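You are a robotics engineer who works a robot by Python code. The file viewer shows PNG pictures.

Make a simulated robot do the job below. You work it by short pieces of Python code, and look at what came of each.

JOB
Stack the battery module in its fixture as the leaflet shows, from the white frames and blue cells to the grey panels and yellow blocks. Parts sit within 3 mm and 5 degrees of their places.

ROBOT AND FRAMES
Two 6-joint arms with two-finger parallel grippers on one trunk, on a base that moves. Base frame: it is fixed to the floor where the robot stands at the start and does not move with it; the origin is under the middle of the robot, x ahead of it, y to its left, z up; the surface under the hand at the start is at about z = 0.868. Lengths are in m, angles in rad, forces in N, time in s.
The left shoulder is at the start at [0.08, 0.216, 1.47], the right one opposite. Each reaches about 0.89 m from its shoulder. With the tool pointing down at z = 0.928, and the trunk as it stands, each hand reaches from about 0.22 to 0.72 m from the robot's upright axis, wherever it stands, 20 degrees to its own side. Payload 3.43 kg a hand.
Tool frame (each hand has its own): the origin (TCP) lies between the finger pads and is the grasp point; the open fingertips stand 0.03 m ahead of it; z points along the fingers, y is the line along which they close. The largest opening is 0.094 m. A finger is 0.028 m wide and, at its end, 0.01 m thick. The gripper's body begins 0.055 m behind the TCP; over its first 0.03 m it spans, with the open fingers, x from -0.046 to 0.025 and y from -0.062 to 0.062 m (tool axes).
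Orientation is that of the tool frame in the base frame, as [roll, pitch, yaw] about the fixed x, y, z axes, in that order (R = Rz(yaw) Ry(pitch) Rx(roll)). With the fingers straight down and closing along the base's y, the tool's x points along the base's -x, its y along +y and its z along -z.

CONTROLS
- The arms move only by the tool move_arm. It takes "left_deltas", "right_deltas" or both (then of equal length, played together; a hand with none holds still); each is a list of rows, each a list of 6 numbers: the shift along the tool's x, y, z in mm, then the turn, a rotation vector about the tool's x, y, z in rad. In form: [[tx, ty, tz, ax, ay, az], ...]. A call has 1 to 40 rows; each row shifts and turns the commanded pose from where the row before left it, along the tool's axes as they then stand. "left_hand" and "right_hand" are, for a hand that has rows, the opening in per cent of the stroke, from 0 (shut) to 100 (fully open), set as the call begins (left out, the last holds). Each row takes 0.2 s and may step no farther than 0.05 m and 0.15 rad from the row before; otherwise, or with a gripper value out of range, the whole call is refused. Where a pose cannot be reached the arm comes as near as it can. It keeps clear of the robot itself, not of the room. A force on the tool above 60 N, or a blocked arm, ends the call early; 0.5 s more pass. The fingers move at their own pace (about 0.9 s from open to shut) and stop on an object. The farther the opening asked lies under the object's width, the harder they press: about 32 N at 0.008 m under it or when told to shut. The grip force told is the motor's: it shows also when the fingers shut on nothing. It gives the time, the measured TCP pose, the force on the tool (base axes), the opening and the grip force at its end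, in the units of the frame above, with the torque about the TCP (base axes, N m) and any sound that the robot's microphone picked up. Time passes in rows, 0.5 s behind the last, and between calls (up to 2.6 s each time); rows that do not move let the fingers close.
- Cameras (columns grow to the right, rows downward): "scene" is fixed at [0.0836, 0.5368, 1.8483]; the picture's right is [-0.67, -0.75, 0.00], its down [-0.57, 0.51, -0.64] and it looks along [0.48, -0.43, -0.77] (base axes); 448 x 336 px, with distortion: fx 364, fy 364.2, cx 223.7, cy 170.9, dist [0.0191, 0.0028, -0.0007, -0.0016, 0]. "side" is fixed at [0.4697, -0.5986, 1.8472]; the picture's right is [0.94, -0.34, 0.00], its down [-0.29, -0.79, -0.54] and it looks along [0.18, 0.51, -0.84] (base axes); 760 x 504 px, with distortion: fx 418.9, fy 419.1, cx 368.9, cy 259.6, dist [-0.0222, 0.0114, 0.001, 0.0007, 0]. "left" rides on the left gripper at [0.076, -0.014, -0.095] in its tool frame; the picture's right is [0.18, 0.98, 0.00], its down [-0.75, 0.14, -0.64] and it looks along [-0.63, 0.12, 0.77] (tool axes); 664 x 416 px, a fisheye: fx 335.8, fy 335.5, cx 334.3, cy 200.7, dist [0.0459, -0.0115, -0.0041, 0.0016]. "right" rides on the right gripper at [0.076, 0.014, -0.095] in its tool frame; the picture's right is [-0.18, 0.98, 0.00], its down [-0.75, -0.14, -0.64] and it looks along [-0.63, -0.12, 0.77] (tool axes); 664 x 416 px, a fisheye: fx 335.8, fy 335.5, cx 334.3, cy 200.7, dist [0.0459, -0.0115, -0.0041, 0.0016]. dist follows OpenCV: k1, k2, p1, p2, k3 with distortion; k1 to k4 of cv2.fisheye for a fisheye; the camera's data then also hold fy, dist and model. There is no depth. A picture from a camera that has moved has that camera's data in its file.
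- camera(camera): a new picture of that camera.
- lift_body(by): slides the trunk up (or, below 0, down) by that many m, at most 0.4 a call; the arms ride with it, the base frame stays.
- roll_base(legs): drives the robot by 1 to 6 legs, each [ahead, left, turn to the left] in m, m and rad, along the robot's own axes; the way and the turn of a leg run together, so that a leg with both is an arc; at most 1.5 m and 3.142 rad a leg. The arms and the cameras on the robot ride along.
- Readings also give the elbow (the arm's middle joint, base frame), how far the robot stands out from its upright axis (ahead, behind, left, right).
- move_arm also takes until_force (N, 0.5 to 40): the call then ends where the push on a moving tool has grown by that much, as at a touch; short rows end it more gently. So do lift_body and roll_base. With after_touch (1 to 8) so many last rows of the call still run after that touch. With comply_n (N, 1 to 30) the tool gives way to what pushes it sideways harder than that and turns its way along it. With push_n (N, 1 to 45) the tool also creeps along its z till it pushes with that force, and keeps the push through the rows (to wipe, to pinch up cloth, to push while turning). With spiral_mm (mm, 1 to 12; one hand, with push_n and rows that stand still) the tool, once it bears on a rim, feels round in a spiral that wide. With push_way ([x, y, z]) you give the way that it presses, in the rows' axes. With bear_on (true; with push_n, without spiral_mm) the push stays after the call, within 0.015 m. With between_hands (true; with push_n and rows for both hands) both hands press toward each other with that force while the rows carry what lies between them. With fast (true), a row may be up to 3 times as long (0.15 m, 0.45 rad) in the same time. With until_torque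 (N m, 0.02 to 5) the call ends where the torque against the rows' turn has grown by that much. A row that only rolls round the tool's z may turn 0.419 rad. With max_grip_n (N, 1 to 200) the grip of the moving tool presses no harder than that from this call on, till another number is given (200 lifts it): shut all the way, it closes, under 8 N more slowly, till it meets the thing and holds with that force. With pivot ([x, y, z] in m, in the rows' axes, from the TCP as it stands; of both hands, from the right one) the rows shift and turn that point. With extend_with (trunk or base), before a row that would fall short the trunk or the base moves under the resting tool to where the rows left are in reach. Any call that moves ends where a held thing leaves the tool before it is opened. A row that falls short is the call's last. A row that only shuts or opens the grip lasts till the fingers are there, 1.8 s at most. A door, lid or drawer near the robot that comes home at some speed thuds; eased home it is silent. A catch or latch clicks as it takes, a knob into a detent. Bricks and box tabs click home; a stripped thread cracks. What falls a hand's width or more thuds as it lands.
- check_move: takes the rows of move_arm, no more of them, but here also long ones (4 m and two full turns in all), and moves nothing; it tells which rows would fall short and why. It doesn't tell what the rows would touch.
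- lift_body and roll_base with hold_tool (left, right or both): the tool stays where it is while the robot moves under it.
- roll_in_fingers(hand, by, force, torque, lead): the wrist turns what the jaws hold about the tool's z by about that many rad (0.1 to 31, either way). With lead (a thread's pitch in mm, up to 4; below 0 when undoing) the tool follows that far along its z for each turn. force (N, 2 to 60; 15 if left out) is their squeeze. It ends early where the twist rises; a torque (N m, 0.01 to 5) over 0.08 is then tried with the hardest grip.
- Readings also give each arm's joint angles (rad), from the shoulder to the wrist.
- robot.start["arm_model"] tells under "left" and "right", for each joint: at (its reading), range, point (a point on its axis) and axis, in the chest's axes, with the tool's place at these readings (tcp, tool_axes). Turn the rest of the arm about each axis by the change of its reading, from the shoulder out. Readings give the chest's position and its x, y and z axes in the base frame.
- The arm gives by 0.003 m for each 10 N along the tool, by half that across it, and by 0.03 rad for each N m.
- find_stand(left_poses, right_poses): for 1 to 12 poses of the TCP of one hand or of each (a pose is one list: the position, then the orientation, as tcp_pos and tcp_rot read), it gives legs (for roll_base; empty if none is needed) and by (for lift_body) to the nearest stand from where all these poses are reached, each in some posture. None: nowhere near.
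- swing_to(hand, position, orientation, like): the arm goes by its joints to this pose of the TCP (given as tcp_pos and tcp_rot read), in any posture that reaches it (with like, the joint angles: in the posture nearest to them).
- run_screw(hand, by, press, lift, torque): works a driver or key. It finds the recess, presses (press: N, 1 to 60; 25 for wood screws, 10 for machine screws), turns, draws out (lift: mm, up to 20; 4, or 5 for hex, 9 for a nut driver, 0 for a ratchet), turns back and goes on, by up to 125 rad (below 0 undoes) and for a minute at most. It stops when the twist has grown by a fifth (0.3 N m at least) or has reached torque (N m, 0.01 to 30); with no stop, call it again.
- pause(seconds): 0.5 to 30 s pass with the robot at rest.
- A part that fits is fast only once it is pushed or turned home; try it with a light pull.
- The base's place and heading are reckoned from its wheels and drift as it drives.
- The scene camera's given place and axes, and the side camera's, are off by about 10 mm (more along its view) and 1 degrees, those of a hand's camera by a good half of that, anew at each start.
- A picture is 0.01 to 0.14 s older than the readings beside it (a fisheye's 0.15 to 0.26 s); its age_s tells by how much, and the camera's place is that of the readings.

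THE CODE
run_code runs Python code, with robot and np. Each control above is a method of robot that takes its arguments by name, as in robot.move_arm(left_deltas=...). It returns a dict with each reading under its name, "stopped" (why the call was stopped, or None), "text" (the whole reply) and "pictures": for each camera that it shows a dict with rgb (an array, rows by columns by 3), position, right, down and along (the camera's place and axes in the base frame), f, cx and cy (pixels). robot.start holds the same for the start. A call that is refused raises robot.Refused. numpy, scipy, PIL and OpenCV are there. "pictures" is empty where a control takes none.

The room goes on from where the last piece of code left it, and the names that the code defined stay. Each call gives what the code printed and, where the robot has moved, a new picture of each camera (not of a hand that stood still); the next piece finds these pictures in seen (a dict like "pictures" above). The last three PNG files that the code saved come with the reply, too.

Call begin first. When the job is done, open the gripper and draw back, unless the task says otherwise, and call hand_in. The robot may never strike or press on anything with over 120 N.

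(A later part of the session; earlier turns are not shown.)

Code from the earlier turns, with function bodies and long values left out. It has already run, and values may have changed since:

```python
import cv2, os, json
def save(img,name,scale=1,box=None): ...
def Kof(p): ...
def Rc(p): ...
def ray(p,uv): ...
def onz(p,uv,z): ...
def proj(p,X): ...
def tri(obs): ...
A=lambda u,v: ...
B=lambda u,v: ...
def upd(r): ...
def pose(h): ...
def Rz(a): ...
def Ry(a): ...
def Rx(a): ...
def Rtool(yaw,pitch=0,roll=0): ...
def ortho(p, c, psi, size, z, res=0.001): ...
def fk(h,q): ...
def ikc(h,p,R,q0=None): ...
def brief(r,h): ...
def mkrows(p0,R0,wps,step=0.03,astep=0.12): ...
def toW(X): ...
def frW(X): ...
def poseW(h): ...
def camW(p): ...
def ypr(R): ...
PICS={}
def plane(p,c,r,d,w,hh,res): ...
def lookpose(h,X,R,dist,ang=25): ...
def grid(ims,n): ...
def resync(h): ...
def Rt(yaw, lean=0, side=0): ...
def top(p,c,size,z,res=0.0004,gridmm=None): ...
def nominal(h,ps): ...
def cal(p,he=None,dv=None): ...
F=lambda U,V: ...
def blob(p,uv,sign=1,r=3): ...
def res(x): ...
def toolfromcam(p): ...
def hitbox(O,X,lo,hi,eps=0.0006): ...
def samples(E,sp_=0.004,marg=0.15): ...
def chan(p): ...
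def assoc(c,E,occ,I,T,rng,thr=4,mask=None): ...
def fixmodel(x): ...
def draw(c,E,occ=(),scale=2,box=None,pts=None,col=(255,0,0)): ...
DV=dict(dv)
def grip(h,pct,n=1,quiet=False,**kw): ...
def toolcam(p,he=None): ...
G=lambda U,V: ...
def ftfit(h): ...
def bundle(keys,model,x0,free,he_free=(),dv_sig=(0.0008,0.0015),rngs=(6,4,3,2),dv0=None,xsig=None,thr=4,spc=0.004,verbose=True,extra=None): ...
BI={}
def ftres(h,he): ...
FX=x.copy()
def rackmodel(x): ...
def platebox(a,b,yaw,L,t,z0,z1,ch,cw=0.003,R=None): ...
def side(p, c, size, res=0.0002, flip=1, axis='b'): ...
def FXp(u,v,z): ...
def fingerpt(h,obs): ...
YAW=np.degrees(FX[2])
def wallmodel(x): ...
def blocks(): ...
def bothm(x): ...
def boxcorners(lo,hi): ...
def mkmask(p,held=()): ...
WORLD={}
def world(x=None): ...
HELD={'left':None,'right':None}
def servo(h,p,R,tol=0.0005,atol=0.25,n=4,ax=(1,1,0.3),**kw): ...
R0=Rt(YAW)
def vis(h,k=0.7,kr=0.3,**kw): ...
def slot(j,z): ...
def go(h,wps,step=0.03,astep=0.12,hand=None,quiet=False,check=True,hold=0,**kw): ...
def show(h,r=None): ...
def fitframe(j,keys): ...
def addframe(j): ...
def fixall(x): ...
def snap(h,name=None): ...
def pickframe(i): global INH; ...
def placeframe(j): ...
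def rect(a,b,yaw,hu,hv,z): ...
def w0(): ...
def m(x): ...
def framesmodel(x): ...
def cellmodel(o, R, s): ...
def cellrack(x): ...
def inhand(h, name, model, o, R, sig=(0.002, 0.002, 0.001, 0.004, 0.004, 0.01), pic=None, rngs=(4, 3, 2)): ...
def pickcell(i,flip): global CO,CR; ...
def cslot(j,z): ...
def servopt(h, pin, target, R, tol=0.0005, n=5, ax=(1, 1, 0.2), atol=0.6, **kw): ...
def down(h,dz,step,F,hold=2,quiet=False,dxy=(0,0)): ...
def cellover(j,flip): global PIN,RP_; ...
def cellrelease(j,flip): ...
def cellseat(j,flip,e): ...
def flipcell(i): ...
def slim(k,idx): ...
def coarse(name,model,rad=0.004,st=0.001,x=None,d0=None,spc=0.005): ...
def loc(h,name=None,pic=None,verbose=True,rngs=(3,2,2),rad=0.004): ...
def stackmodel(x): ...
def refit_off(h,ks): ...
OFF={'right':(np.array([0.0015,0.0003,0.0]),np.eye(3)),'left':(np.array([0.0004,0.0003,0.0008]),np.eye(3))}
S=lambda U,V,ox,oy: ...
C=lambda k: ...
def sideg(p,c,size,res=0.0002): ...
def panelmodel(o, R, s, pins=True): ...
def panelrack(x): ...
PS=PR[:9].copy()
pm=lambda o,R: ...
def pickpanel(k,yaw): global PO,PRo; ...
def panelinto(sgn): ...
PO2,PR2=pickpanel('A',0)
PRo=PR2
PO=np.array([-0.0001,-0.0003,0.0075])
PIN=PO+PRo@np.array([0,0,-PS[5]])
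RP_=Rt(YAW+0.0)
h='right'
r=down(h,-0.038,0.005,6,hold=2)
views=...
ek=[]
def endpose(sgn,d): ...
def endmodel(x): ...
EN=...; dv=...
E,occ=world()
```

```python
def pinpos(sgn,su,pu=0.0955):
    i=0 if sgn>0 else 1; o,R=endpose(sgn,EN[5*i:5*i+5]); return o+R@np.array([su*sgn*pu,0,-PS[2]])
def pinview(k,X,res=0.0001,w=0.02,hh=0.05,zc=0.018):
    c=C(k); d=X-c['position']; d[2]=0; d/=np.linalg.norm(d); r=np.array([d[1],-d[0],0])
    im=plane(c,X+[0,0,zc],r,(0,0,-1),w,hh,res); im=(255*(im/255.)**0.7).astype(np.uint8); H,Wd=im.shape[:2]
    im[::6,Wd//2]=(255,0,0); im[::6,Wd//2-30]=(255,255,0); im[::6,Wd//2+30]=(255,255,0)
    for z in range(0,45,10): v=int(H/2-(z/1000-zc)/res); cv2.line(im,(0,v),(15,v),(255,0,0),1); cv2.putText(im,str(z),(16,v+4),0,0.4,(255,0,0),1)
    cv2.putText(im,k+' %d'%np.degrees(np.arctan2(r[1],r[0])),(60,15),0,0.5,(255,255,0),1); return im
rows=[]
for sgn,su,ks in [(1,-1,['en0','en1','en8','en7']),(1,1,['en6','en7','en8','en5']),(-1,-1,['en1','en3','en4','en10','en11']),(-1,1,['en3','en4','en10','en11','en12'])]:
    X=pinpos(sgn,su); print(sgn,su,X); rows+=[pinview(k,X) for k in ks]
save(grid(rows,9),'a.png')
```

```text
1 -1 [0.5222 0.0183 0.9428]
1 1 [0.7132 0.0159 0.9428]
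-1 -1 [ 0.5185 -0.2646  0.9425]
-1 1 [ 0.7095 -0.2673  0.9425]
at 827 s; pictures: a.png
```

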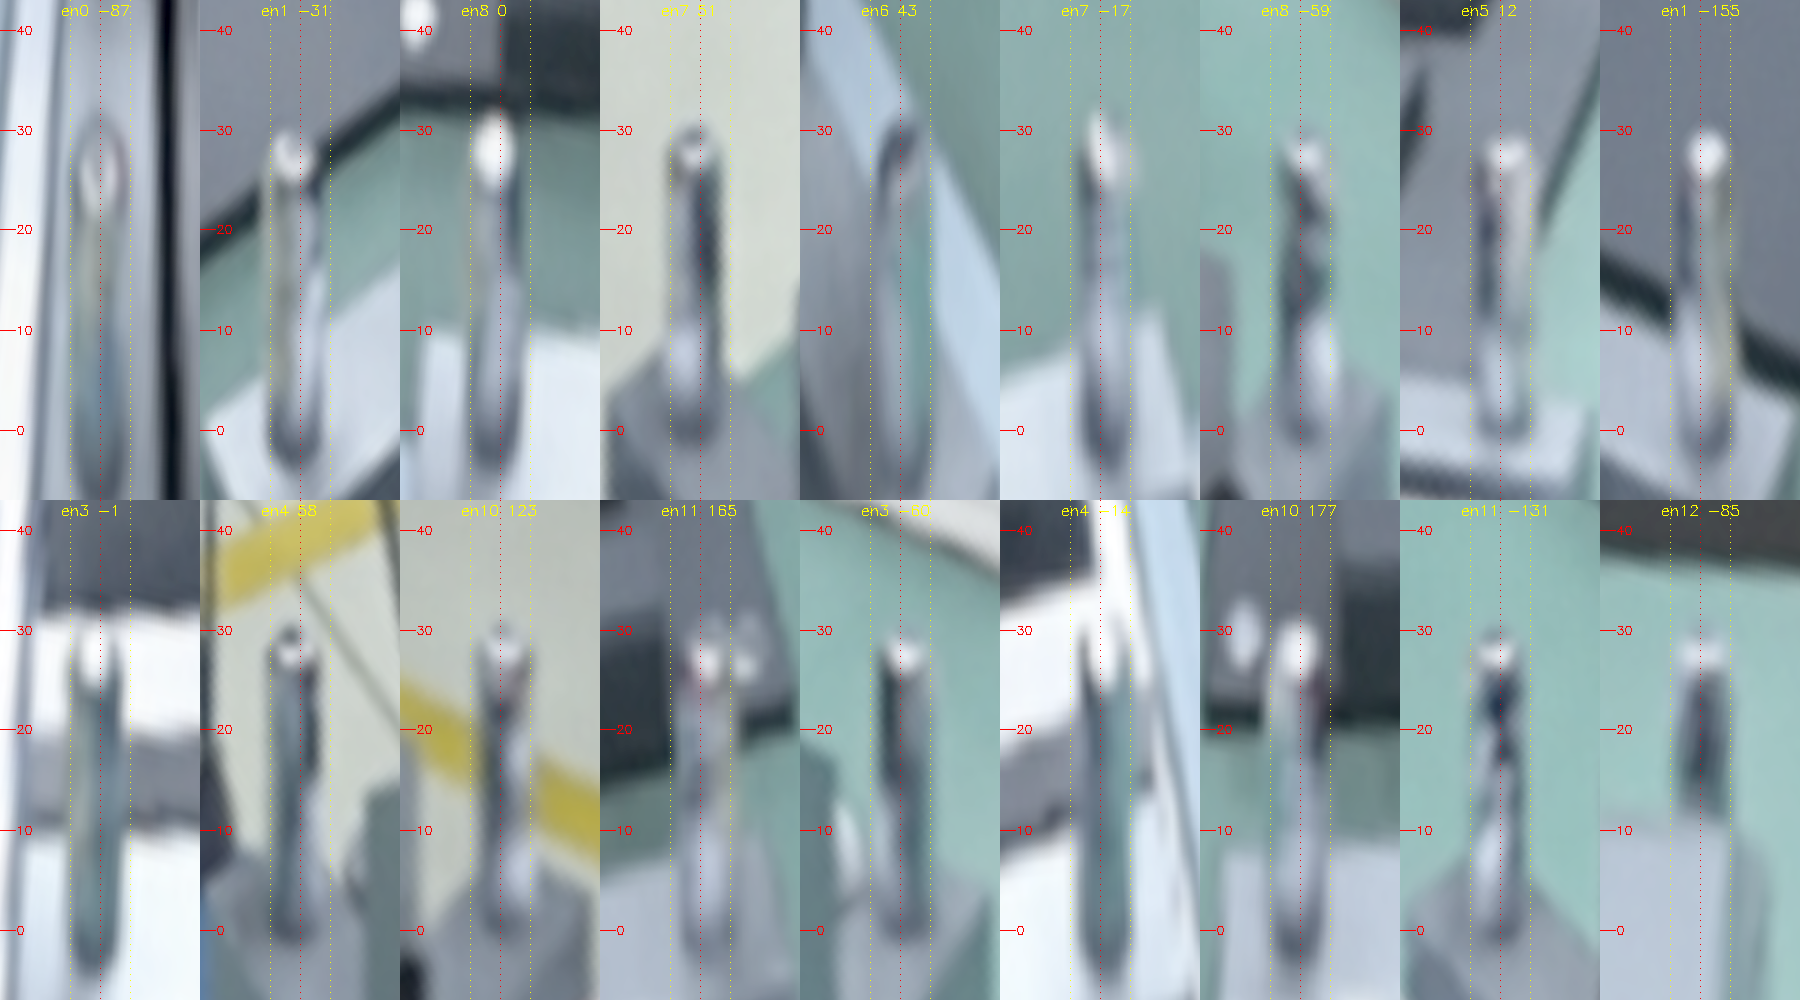

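```python
PS[6]=0.096; PS[7]=PS[2]-0.029
for i,(n,sgn) in enumerate((('endL',1),('endR',-1))): WORLD[n]=panelmodel(*endpose(sgn,EN[5*i:5*i+5]),PS)
go('right',[((0.66,-0.55,1.08),Rt(0)),((0.69,-0.58,1.14),Rt(0))],hold=5,quiet=True)
resync('left')
go('left',[((0.52,0.25,1.04),Rt(0))],hold=5,quiet=True)
r=upd(robot.roll_base(legs=[[0.15,0,0]])); print(r['stopped'],r['robot x, y, heading'],toW(r['chest position']))
upd(robot.pause(seconds=2)); resync('left'); resync('right'); show('left'); show('right')
h='left'; ks=[]
for i,(p,R) in enumerate([((0.62,0.10,1.036),Rt(0)),((0.53,0.07,1.036),Rt(0)),((0.68,0.07,1.036),Rt(0))]):
    go(h,[(p,R)],hold=4,quiet=True); snap(h,'ol%d'%i); ks.append('ol%d'%i)
old=OFF['left']; refit_off(h,ks); dm=np.mean([DV[k][:3] for k in ks],0); OFF['left']=(old[0]+dm*[1,1,0.3],np.eye(3)); print(OFF['left'][0])
for k in ks:
    tp,tR=toolfromcam(PICS[k]); PICS[k]['tool']=(tp+OFF['left'][0],tR); DV[k]=DV[k]-np.r_[dm*[1,1,0.3],0,0,0]
vis(h,verbose=False)
views=[((0.76,0.14,1.0),Rt(0)),((0.77,0.26,0.98),Rt(0)),((0.76,0.39,0.98),Rt(0)),((0.84,0.22,0.98),Rt(0)),((0.80,0.20,1.02),Rt(90)),((0.80,0.33,1.0),Rt(90)),((0.80,0.33,1.02),Rt(0)),((0.80,0.33,1.02),Rt(-90)),((0.82,0.20,1.0),Rt(-90))]
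qk=[]
for i,(p,R) in enumerate(views):
    try: go(h,[(p,R)],hold=4,quiet=True)
    except RuntimeError: continue
    snap(h,'rl%d'%i); qk.append('rl%d'%i)
print(qk)
save(grid([PICS[k]['rgb'][:290] for k in qk[:4]],2),'a.png',1.45)
save(grid([PICS[k]['rgb'][:290] for k in qk[4:]],2),'b.png',1.45)
save(grid([top(C(k),(0.85,0.26),(0.22,0.36),0.888,0.0004,20) for k in ['rl0','rl1','rl2','rl3'] if k in qk],2),'c.png')
```

```text
None [0.2468, -0.0669, 0.208] [ 0.2319 -0.1129  1.5046]
t=837.8 l W=[0.6691 0.2485 1.0421] ypr=[-0.  -0.1  0. ] F=[-0.1  0.  -0.2] T=[ 0.01 -0.03 -0.01] gap=0.094 gf=0.0 q6,7=[-1.997, -0.387]
t=837.8 r W=[ 0.8455 -0.5788  1.14  ] ypr=[ 0.1 -0.  -0.1] F=[-0.3  0.1  0.9] T=[ 0.02 -0.02  0.  ] gap=0.0936 gf=0.1 q6,7=[-1.918, -0.438]
ol0 [-1.  2. -1.] [6.63 6.33]
ol1 [1. 0. 1.] [6.12 6.03]
ol2 [ 0. -1.  0.] [6.23 6.21]
rms 0.3607517877262519
ol0 [-1.7  1.8 -0.7] [0.08 0.02 0.08]
ol1 [ 1.2 -0.4  0.4] [ 0.06 -0.11 -0.13]
ol2 [-0.2 -0.4  1.3] [0.11 0.2  0.04]
off at hand [-0.2  0.3  0.3] [0.08 0.04 0.  ]
[0.0002 0.0006 0.0009]
['rl0', 'rl1', 'rl2', 'rl3', 'rl4', 'rl5', 'rl6', 'rl7', 'rl8']
at 867 s; pictures: scene, right, left, side, a.png, b.png, c.png
```

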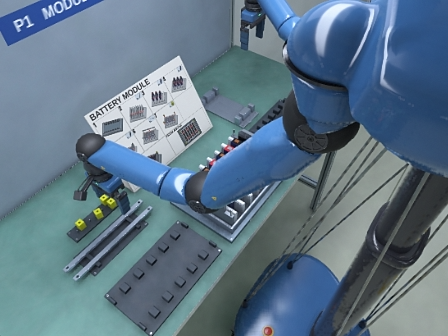

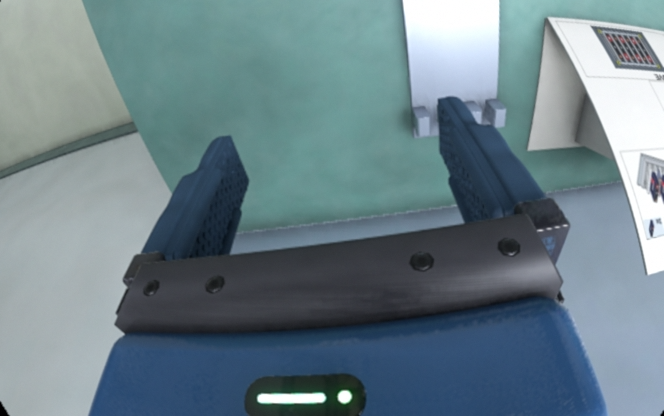

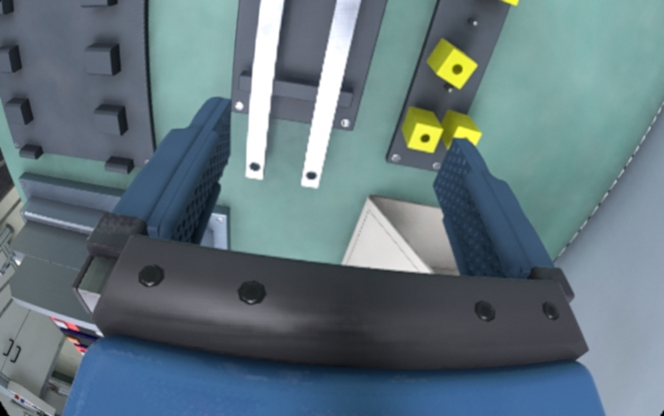

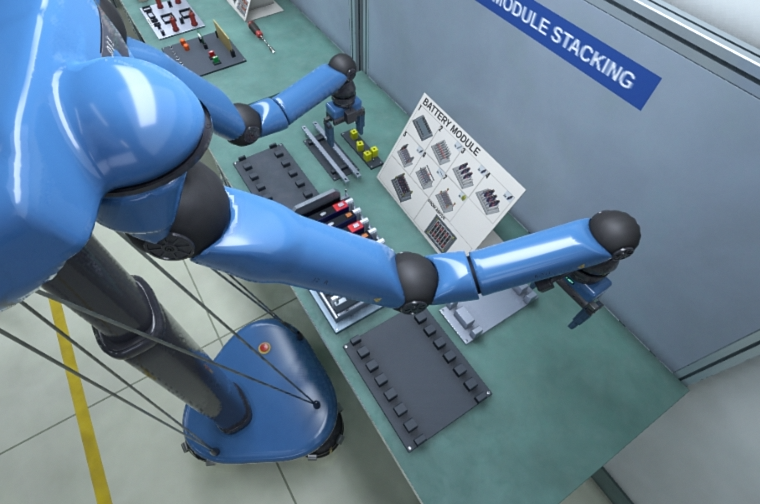

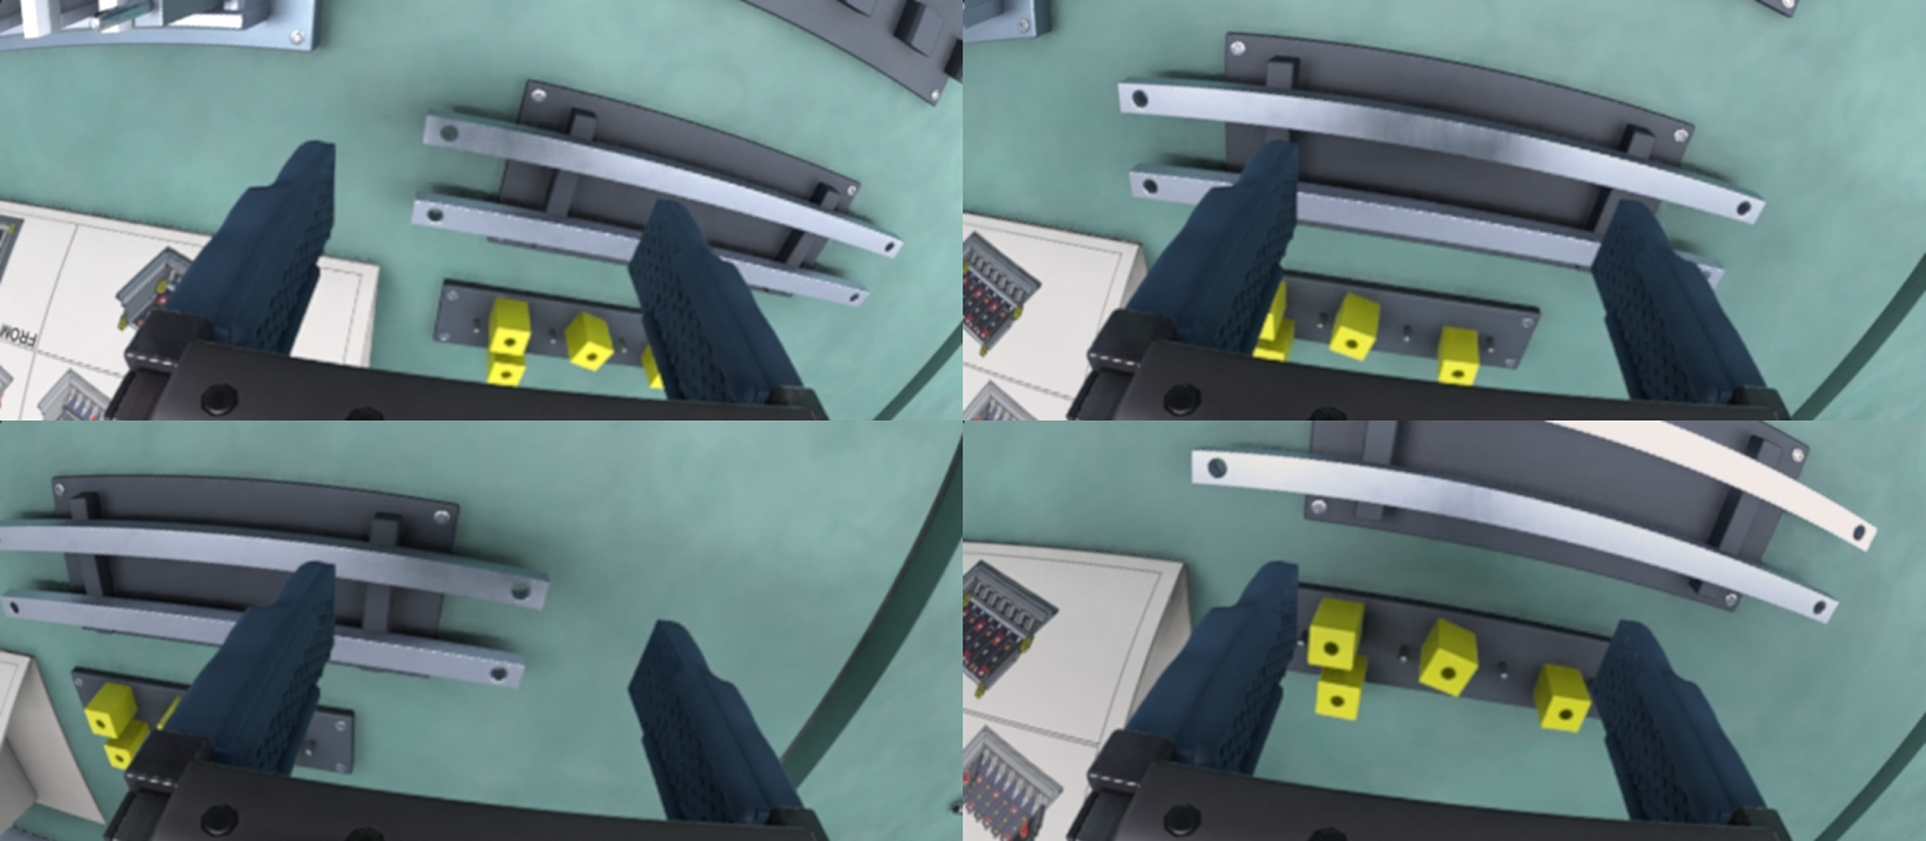

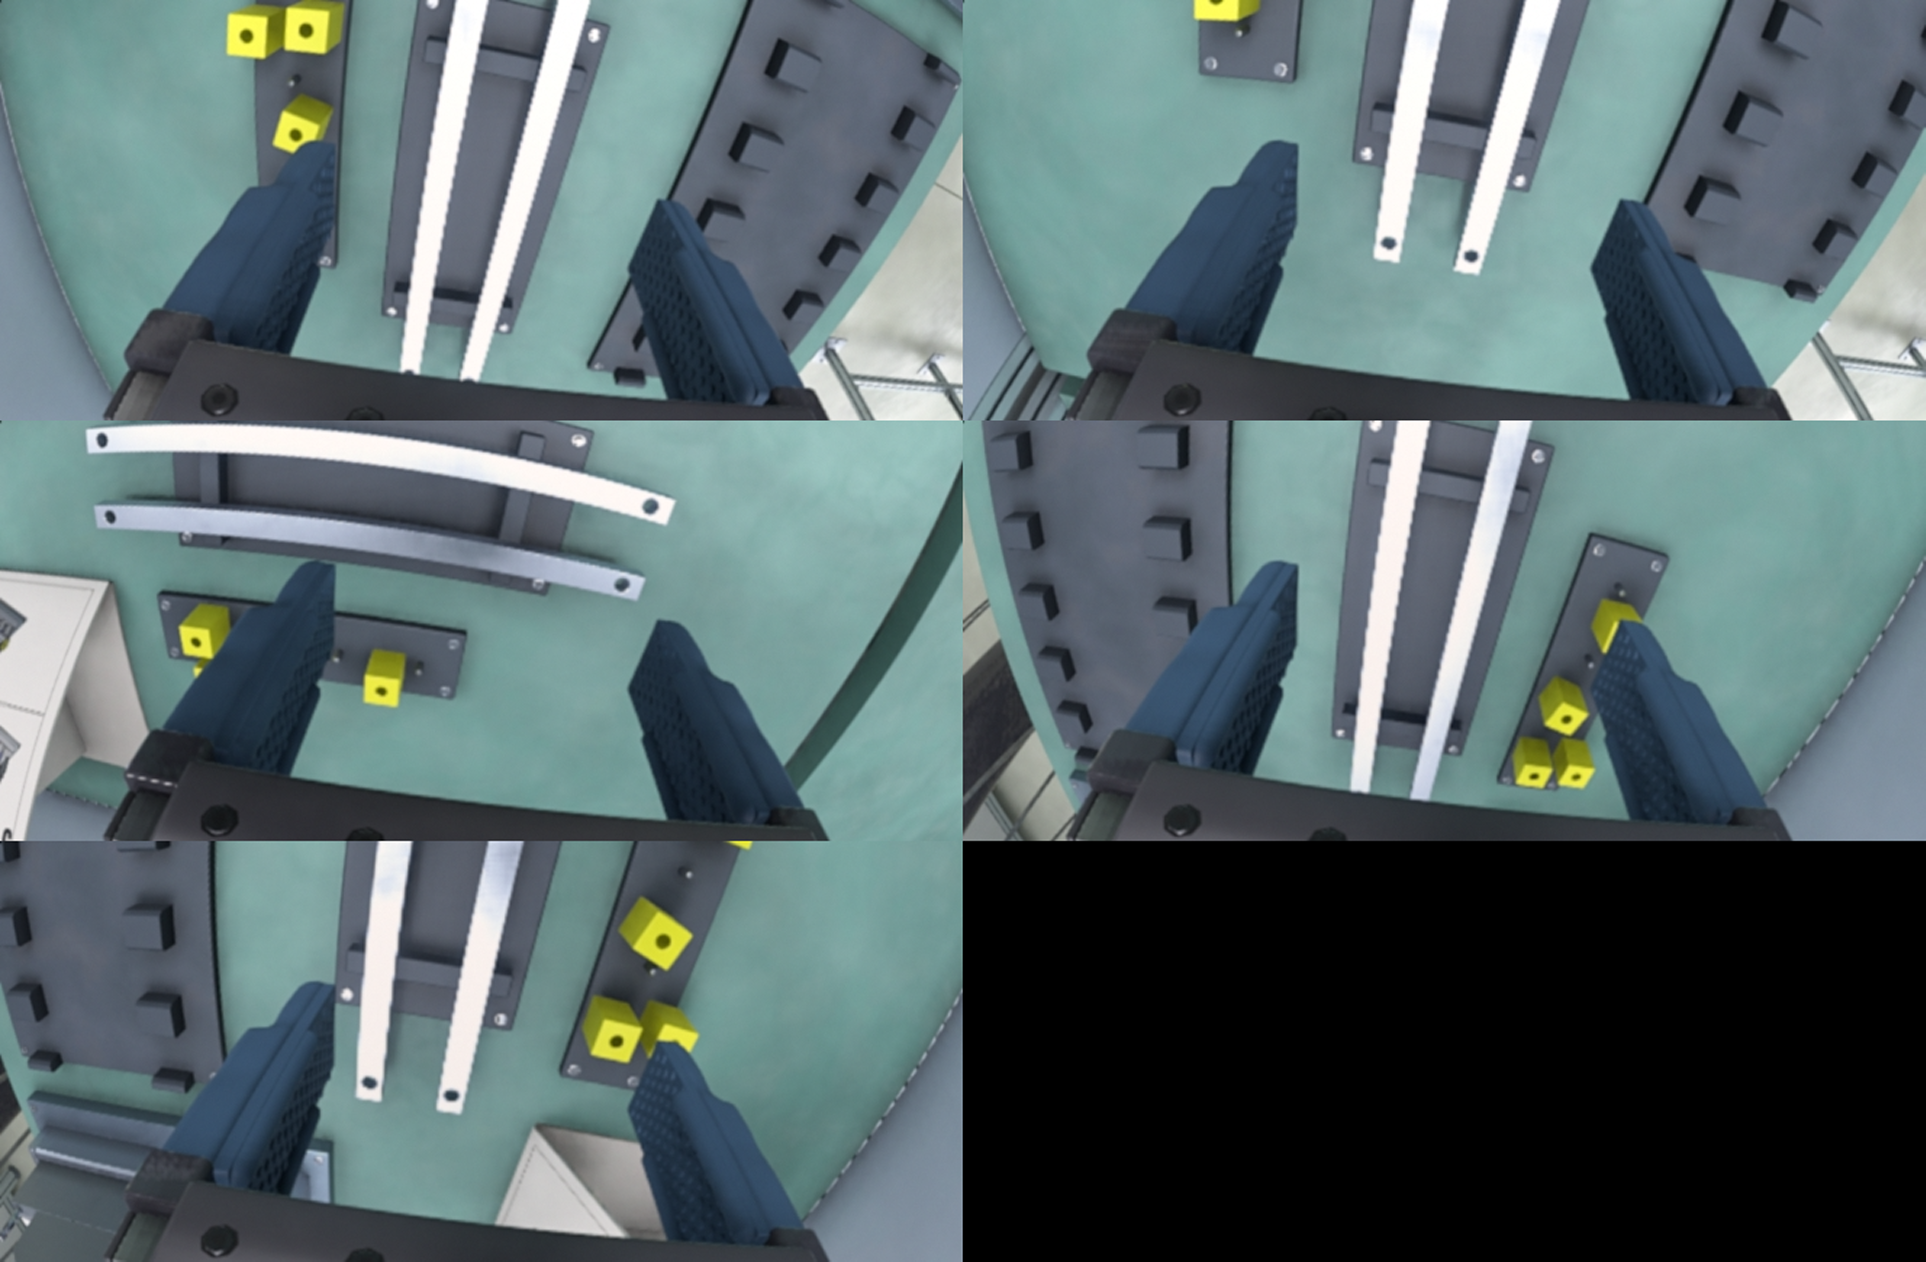

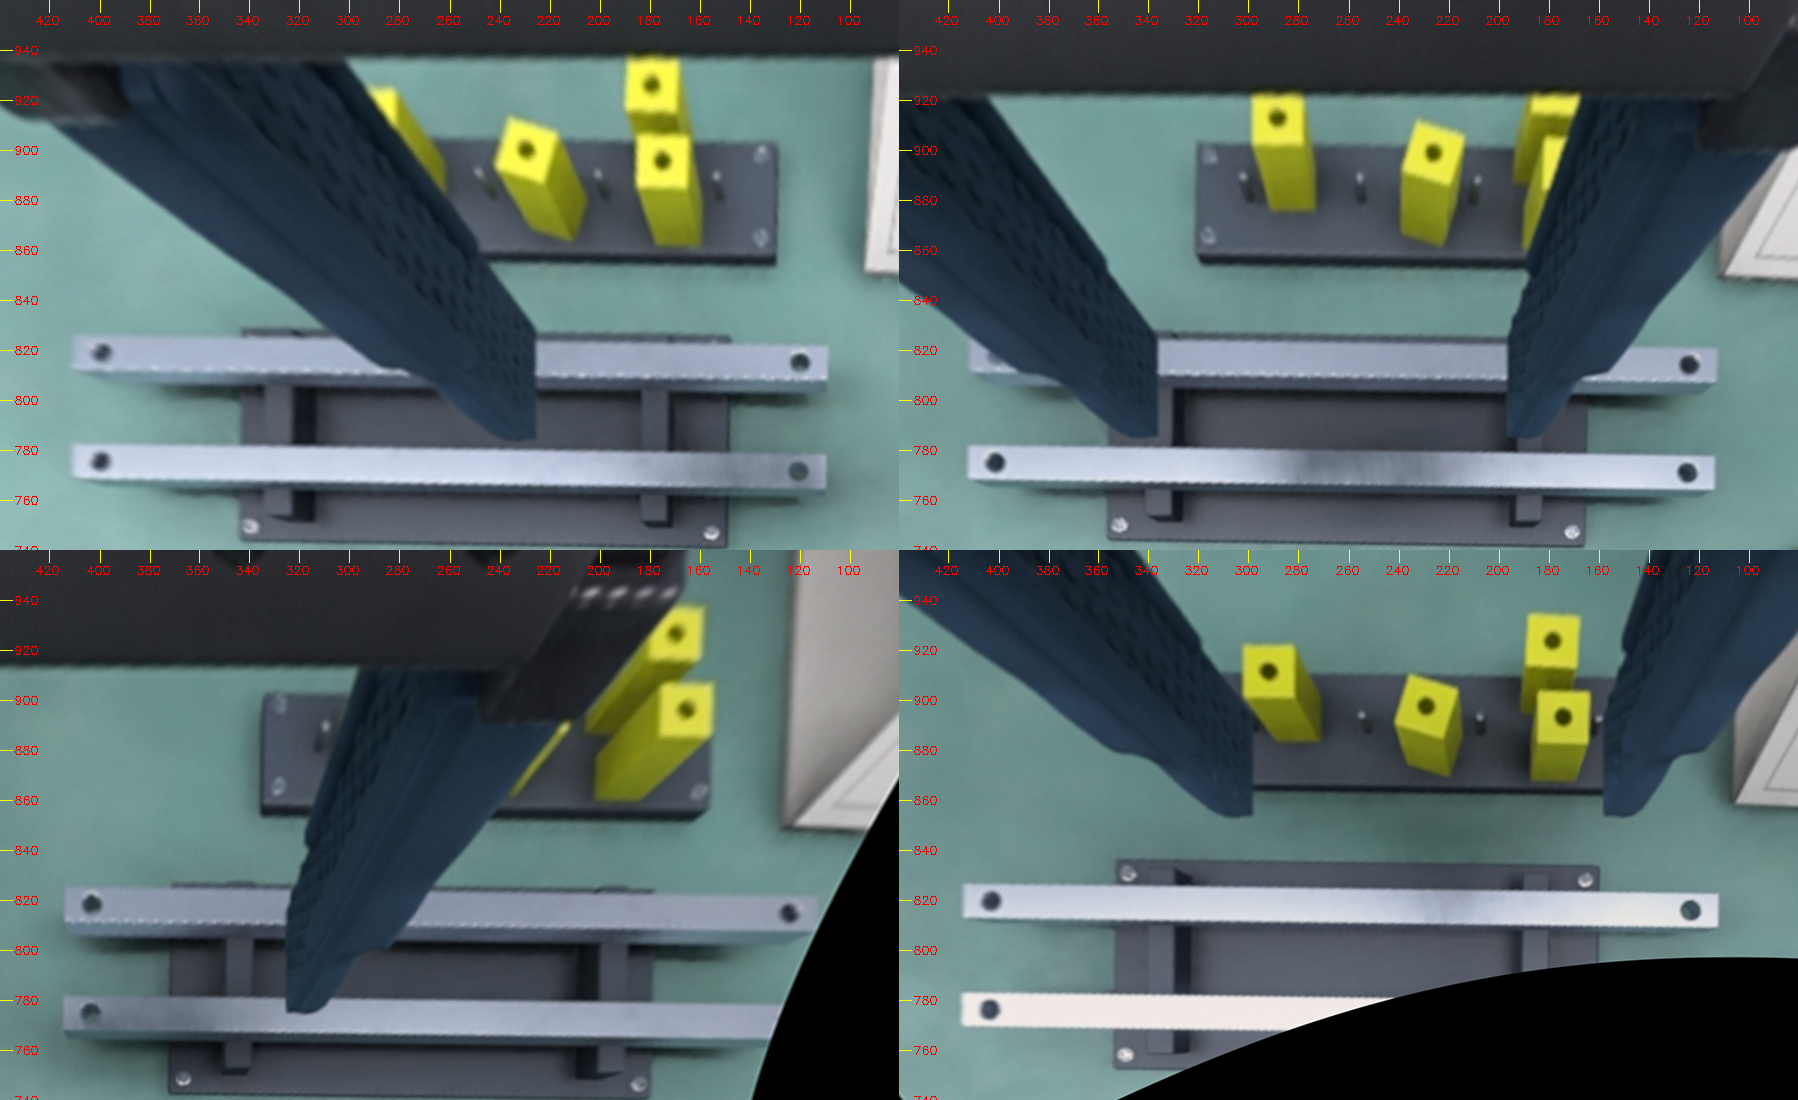

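```python
def circ(c,r,n=10):
    a=np.arange(n+1)*2*np.pi/n; rr=r/np.cos(np.pi/n*0.6); P_=np.array(c)+np.c_[rr*np.cos(a),rr*np.sin(a),0*a]; return [[P_[i],P_[i+1]] for i in range(n)]
def railmodel(o,R,s):
    # o: centre of the top face; long along local y
    L,w,H,hv,hr=s; E=[]
    for k in(-1,1):
        E+=[[(k*w/2,-L/2,0),(k*w/2,L/2,0)],[(-w/2,k*L/2,0),(w/2,k*L/2,0)],[(k*w/2,-L/2,-H),(k*w/2,L/2,-H)]]+circ((0,k*hv,0),hr,8)
    return np.array(E)@R.T+o,[(o,R,(-w/2,-L/2,-H),(w/2,L/2,-0.0001))]
def blockmodel(o,R,s):
    w,H,hr=s; E=[]; cs=[(1,1),(1,-1),(-1,-1),(-1,1)]
    for i in range(4):
        a=np.array(cs[i])*w/2; b=np.array(cs[(i+1)%4])*w/2
        E+=[[(*a,0),(*b,0)],[(*a,-H),(*b,-H)],[(*a,0),(*a,-H)]]
    E+=circ((0,0,0),hr,8)
    return np.array(E)@R.T+o,[(o,R,(-w/2,-w/2,-H),(w/2,w/2,-0.0001))]
def ybl(k,z,ab): return proj(C(k),[*ab,z])
for n,o in [('y0',[('rl0',(0.896,0.175)),('rl3',(0.8935,0.174)),('rl2',(0.896,0.165))]),('y1',[('rl0',(0.926,0.179)),('rl3',(0.924,0.1785)),('rl2',(0.927,0.170))]),('y2',[('rl0',(0.900,0.229)),('rl3',(0.898,0.229)),('rl1',(0.899,0.226))]),('y3',[('rl1',(0.913,0.2885)),('rl3',(0.9115,0.292))])]:
    print(n,*tri([(C(k),ybl(k,0.888,ab)) for k,ab in o]))
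def partsmodel(x):
    E,occ=world(); E=[E]
    for i in range(2):
        e,o=railmodel(np.array([x[6+3*i],x[7+3*i],x[5]]),Rz(x[8+3*i]),x[:5]); E.append(e); occ=occ+o
    for i in range(4):
        e,o=blockmodel(np.array([x[16+3*i],x[17+3*i],x[15]]),Rz(x[18+3*i]),x[12:15]); E.append(e); occ=occ+o
    return np.concatenate(E),occ
x0=np.r_[0.303,0.014,0.008,0.141,0.004,0.886,0.7735,0.263,-0.014,0.817,0.263,-0.014,0.02,0.03,0.0035,0.898,0.888,0.177,-0.02,0.917,0.181,-0.02,0.892,0.228,-0.33,0.904,0.288,-0.02]
E,occ=partsmodel(x0)
save(grid([draw(C(k),E,occ,2,(100,0,600,270)) for k in ['rl1','rl3','rl4','rl8']],2),'a.png')
```

```text
y0 [0.8882 0.1739 0.8954] [array([ 1. , -0.1]), array([-2.1, -0.6]), array([0.7, 0.5])]
y1 [0.9183 0.178  0.8947] [array([1. , 0.1]), array([-2. , -0.3]), array([0.6, 0.1])]
y2 [0.8951 0.2272 0.8922] [array([ 0.6, -0.4]), array([-1.9, -0.2]), array([0.9, 0.7])]
y3 [0.9041 0.2871 0.8965] [array([0.7, 0.9]), array([-0.7, -1. ])]
at 867 s; pictures: a.png
```

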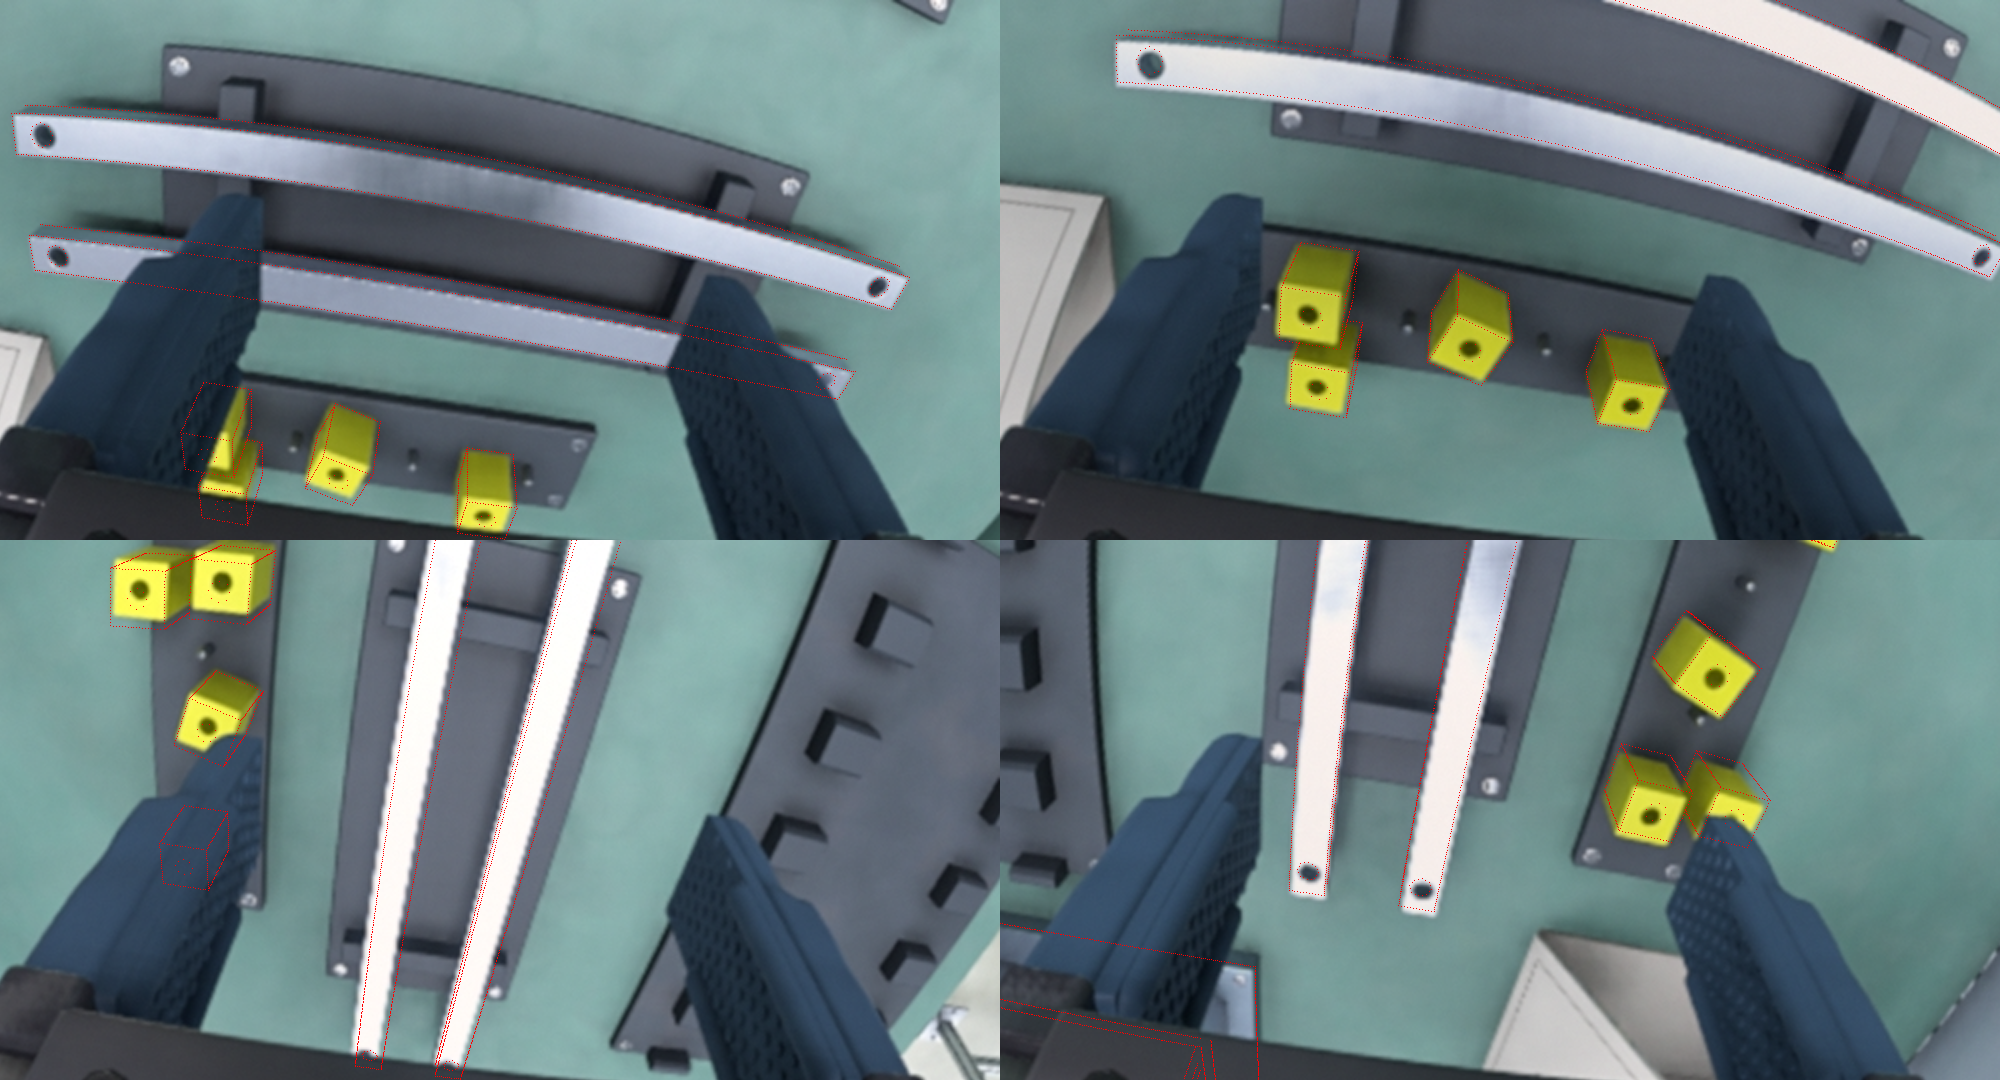

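```python
x0[15]=0.896; x0[17]=0.1755; x0[20]=0.1795; x0[23]=0.2275; x0[26]=0.2875; x0[13]=0.028
for k in qk: DV[k]=coarse(k,partsmodel,0.003,0.0005,x=x0,spc=0.003)
xs=np.full(28,0.003); xs[[8,11]]=0.01; xs[18::3]=0.05
PT,_,dv,_=bundle(qk,partsmodel,x0,range(28),rngs=(5,4,3,2,2),dv0=DV,dv_sig=(0.0012,0.001),xsig=xs,thr=3,spc=0.002)
for k in qk: print(k,(dv[k][:3]*1000).round(1),np.degrees(dv[k][3:]).round(2))
DV.update(dv); E,occ=partsmodel(PT)
save(grid([draw(C(k),E,occ,4,b) for k,b in [('rl1',(100,30,340,270)),('rl3',(150,10,390,250)),('rl4',(140,0,380,240)),('rl8',(230,0,470,240))]],2),'a.png')
print('rail',PT[:6],PT[6:12].reshape(2,3)); print('blocks',PT[12:16],PT[16:].reshape(4,3),np.degrees(PT[18::3]))
```

```text
n [1538, 1207, 1092, 1363, 1205, 612, 1364, 1324, 1199] rms 0.21
x [ 0.306   0.014   0.      0.1417  0.0038  0.8846  0.775   0.2637 -0.0149  0.819   0.263  -0.0149  0.0198  0.0268  0.0032  0.8948  0.8883  0.1744 -0.0248
  0.9174  0.1785 -0.0653  0.8926  0.2269 -0.3049  0.9061  0.2872  0.0053]
sd(mm) [0.44 0.02 0.04 0.21 0.04 0.3  0.13 0.21 0.34 0.17 0.22 0.36 0.05 0.12 0.05 0.31 0.25 0.18 6.7  0.3  0.19 7.   0.26 0.19 5.76 0.29 0.24 7.74]
rl0 [ 0.2  1.4 -0.5] [ 0.05  0.06 -0.03]
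rl1 [0.2 0.3 0.9] [-0.    0.03 -0.03]
rl2 [0.5 1.  0.1] [ 0.07  0.02 -0.1 ]
rl3 [ 0.4 -1.  -0.9] [ 0.02  0.01 -0.1 ]
rl4 [-0.3 -0.2  0.5] [-0.04 -0.03  0.09]
rl5 [0.4 0.4 0.4] [-0.01 -0.01  0.03]
rl6 [0.8 0.9 0.2] [ 0.03  0.04 -0.01]
rl7 [ 2.   0.5 -0.6] [ 0.02 -0.01  0.14]
rl8 [ 0.4  0.6 -1.2] [ 0.08 -0.12  0.01]
rail [0.306  0.014  0.     0.1417 0.0038 0.8846] [[ 0.775   0.2637 -0.0149]
 [ 0.819   0.263  -0.0149]]
blocks [0.0198 0.0268 0.0032 0.8948] [[ 0.8883  0.1744 -0.0248]
 [ 0.9174  0.1785 -0.0653]
 [ 0.8926  0.2269 -0.3049]
 [ 0.9061  0.2872  0.0053]] [ -1.4212  -3.7441 -17.4666   0.304 ]
at 867 s; pictures: a.png
```

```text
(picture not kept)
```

```python
import inspect
print(PS)
E,occ=partsmodel(PT)
save(draw(C('rl8'),E,occ,2),'a.png')
save(PICS['rl4']['rgb'],'b.png',2)
```

```text
[0.208  0.0122 0.0482 0.0741 0.0135 0.1166 0.096  0.0192 0.003 ]
at 867 s; pictures: a.png, b.png
```

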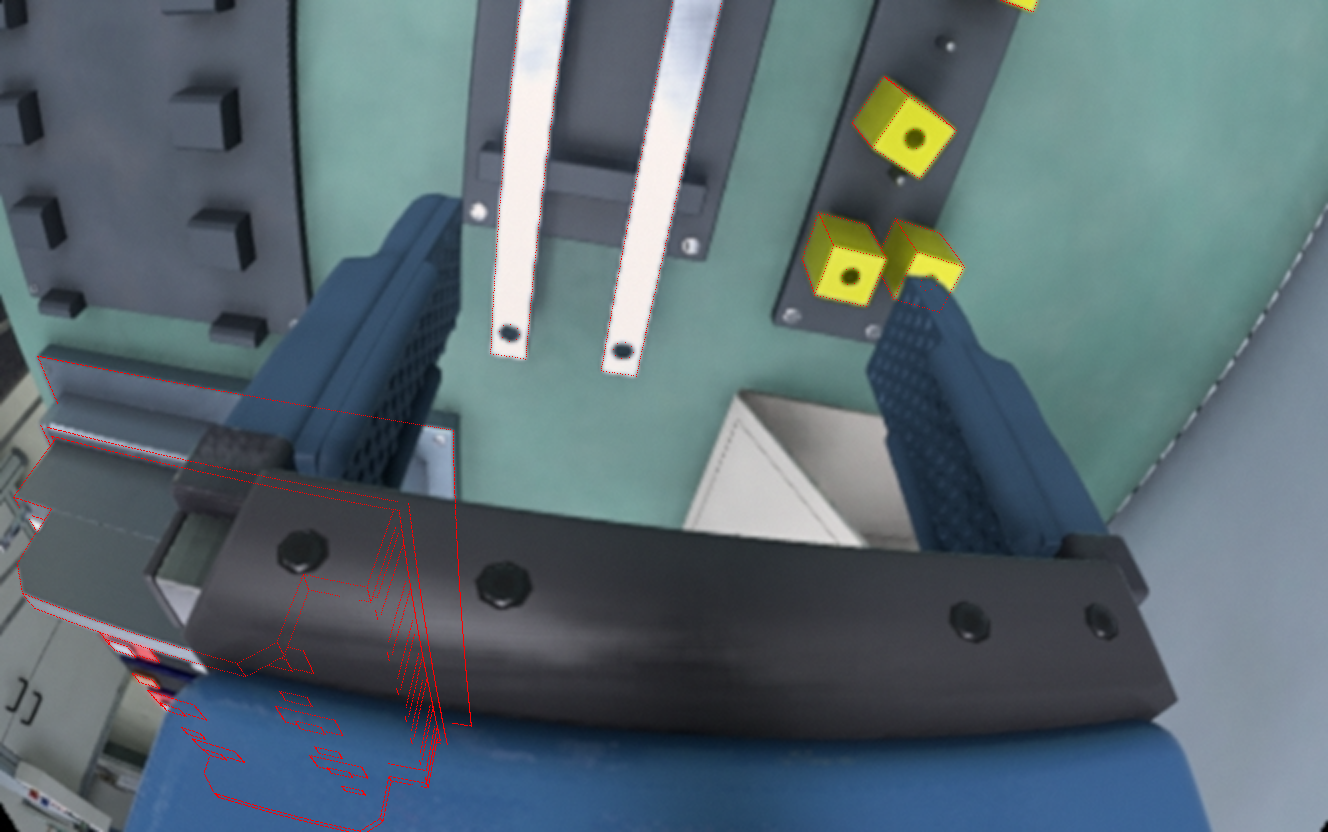

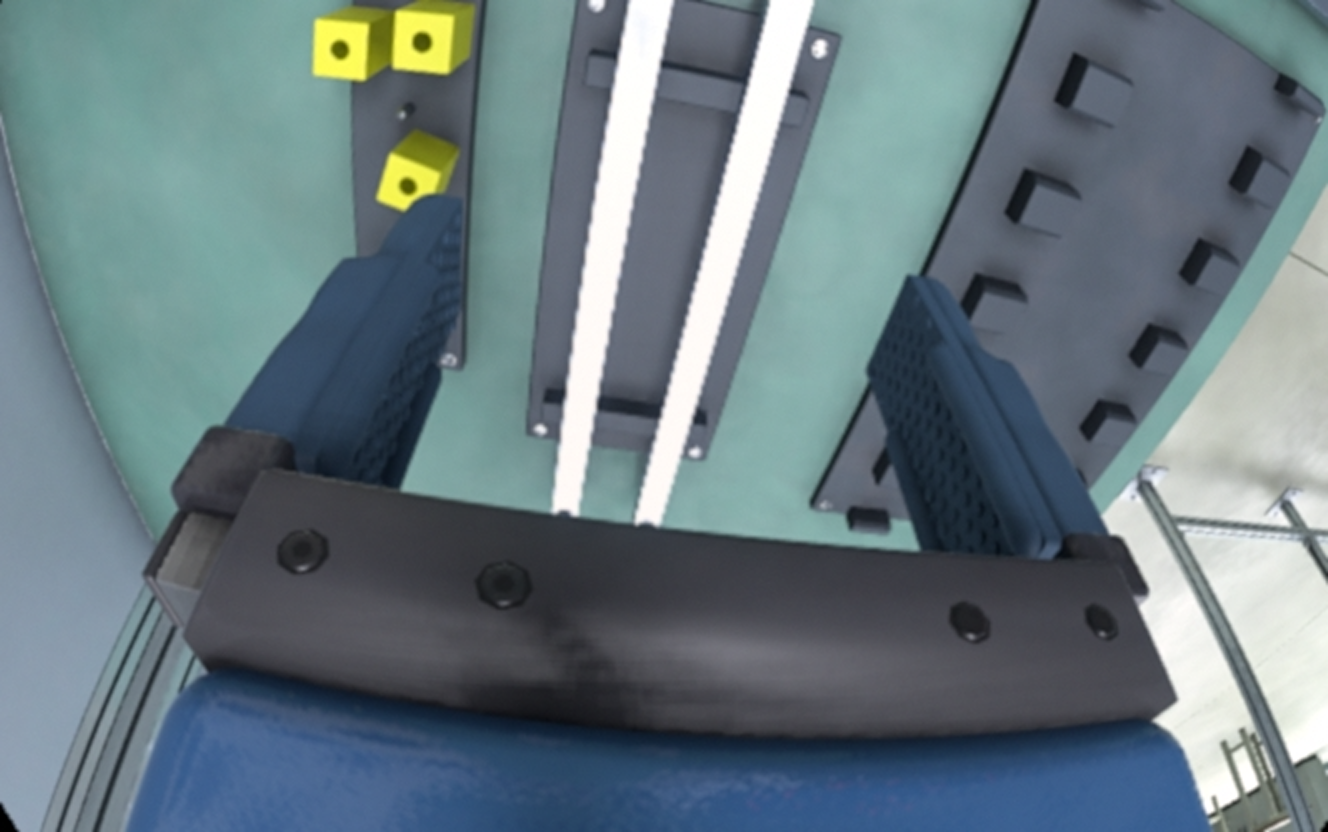

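```python
s0=robot.start['pictures']['side']['rgb']; s1=robot.camera(camera='side')['pictures']['side']['rgb']
save(np.concatenate([s0,s1],0),'a.png',2)
ims=[PICS[k]['rgb'] for k in ['rl0','rl1','rl2','rl3','rl5','rl6']]
save(np.concatenate([np.concatenate(ims[i:i+2],1) for i in (0,2,4)],0),'b.png',1)
for k in ['rl%d'%i for i in range(9)]: print(k,PICS[k]['tool'][0],np.degrees(ypr(PICS[k]['tool'][1])).round(0),C(k)['position'])
```

```text
rl0 [0.7611 0.1373 0.9974] [-0. -0. -0.] [0.6893 0.1223 1.0919]
rl1 [0.7724 0.2591 0.9758] [-0. -0. -0.] [0.7004 0.2431 1.0717]
rl2 [0.7609 0.3885 0.978 ] [ 0. -0. -0.] [0.6893 0.373  1.073 ]
rl3 [0.8404 0.2207 0.9765] [ 0. -0. -0.] [0.7686 0.2032 1.0706]
rl4 [0.801  0.1989 1.0177] [90.  0.  0.] [0.8172 0.126  1.1127]
rl5 [0.801  0.3292 0.9982] [90. -0.  0.] [0.818  0.2572 1.0934]
rl6 [0.8006 0.33   1.0174] [-0.  0.  0.] [0.7289 0.3145 1.1123]
rl7 [0.801  0.3288 1.019 ] [-90.  -0.  -0.] [0.7867 0.4015 1.1133]
rl8 [0.8221 0.1999 0.9995] [-90.  -0.  -0.] [0.806  0.2725 1.0933]
at 867 s; pictures: b.png
```

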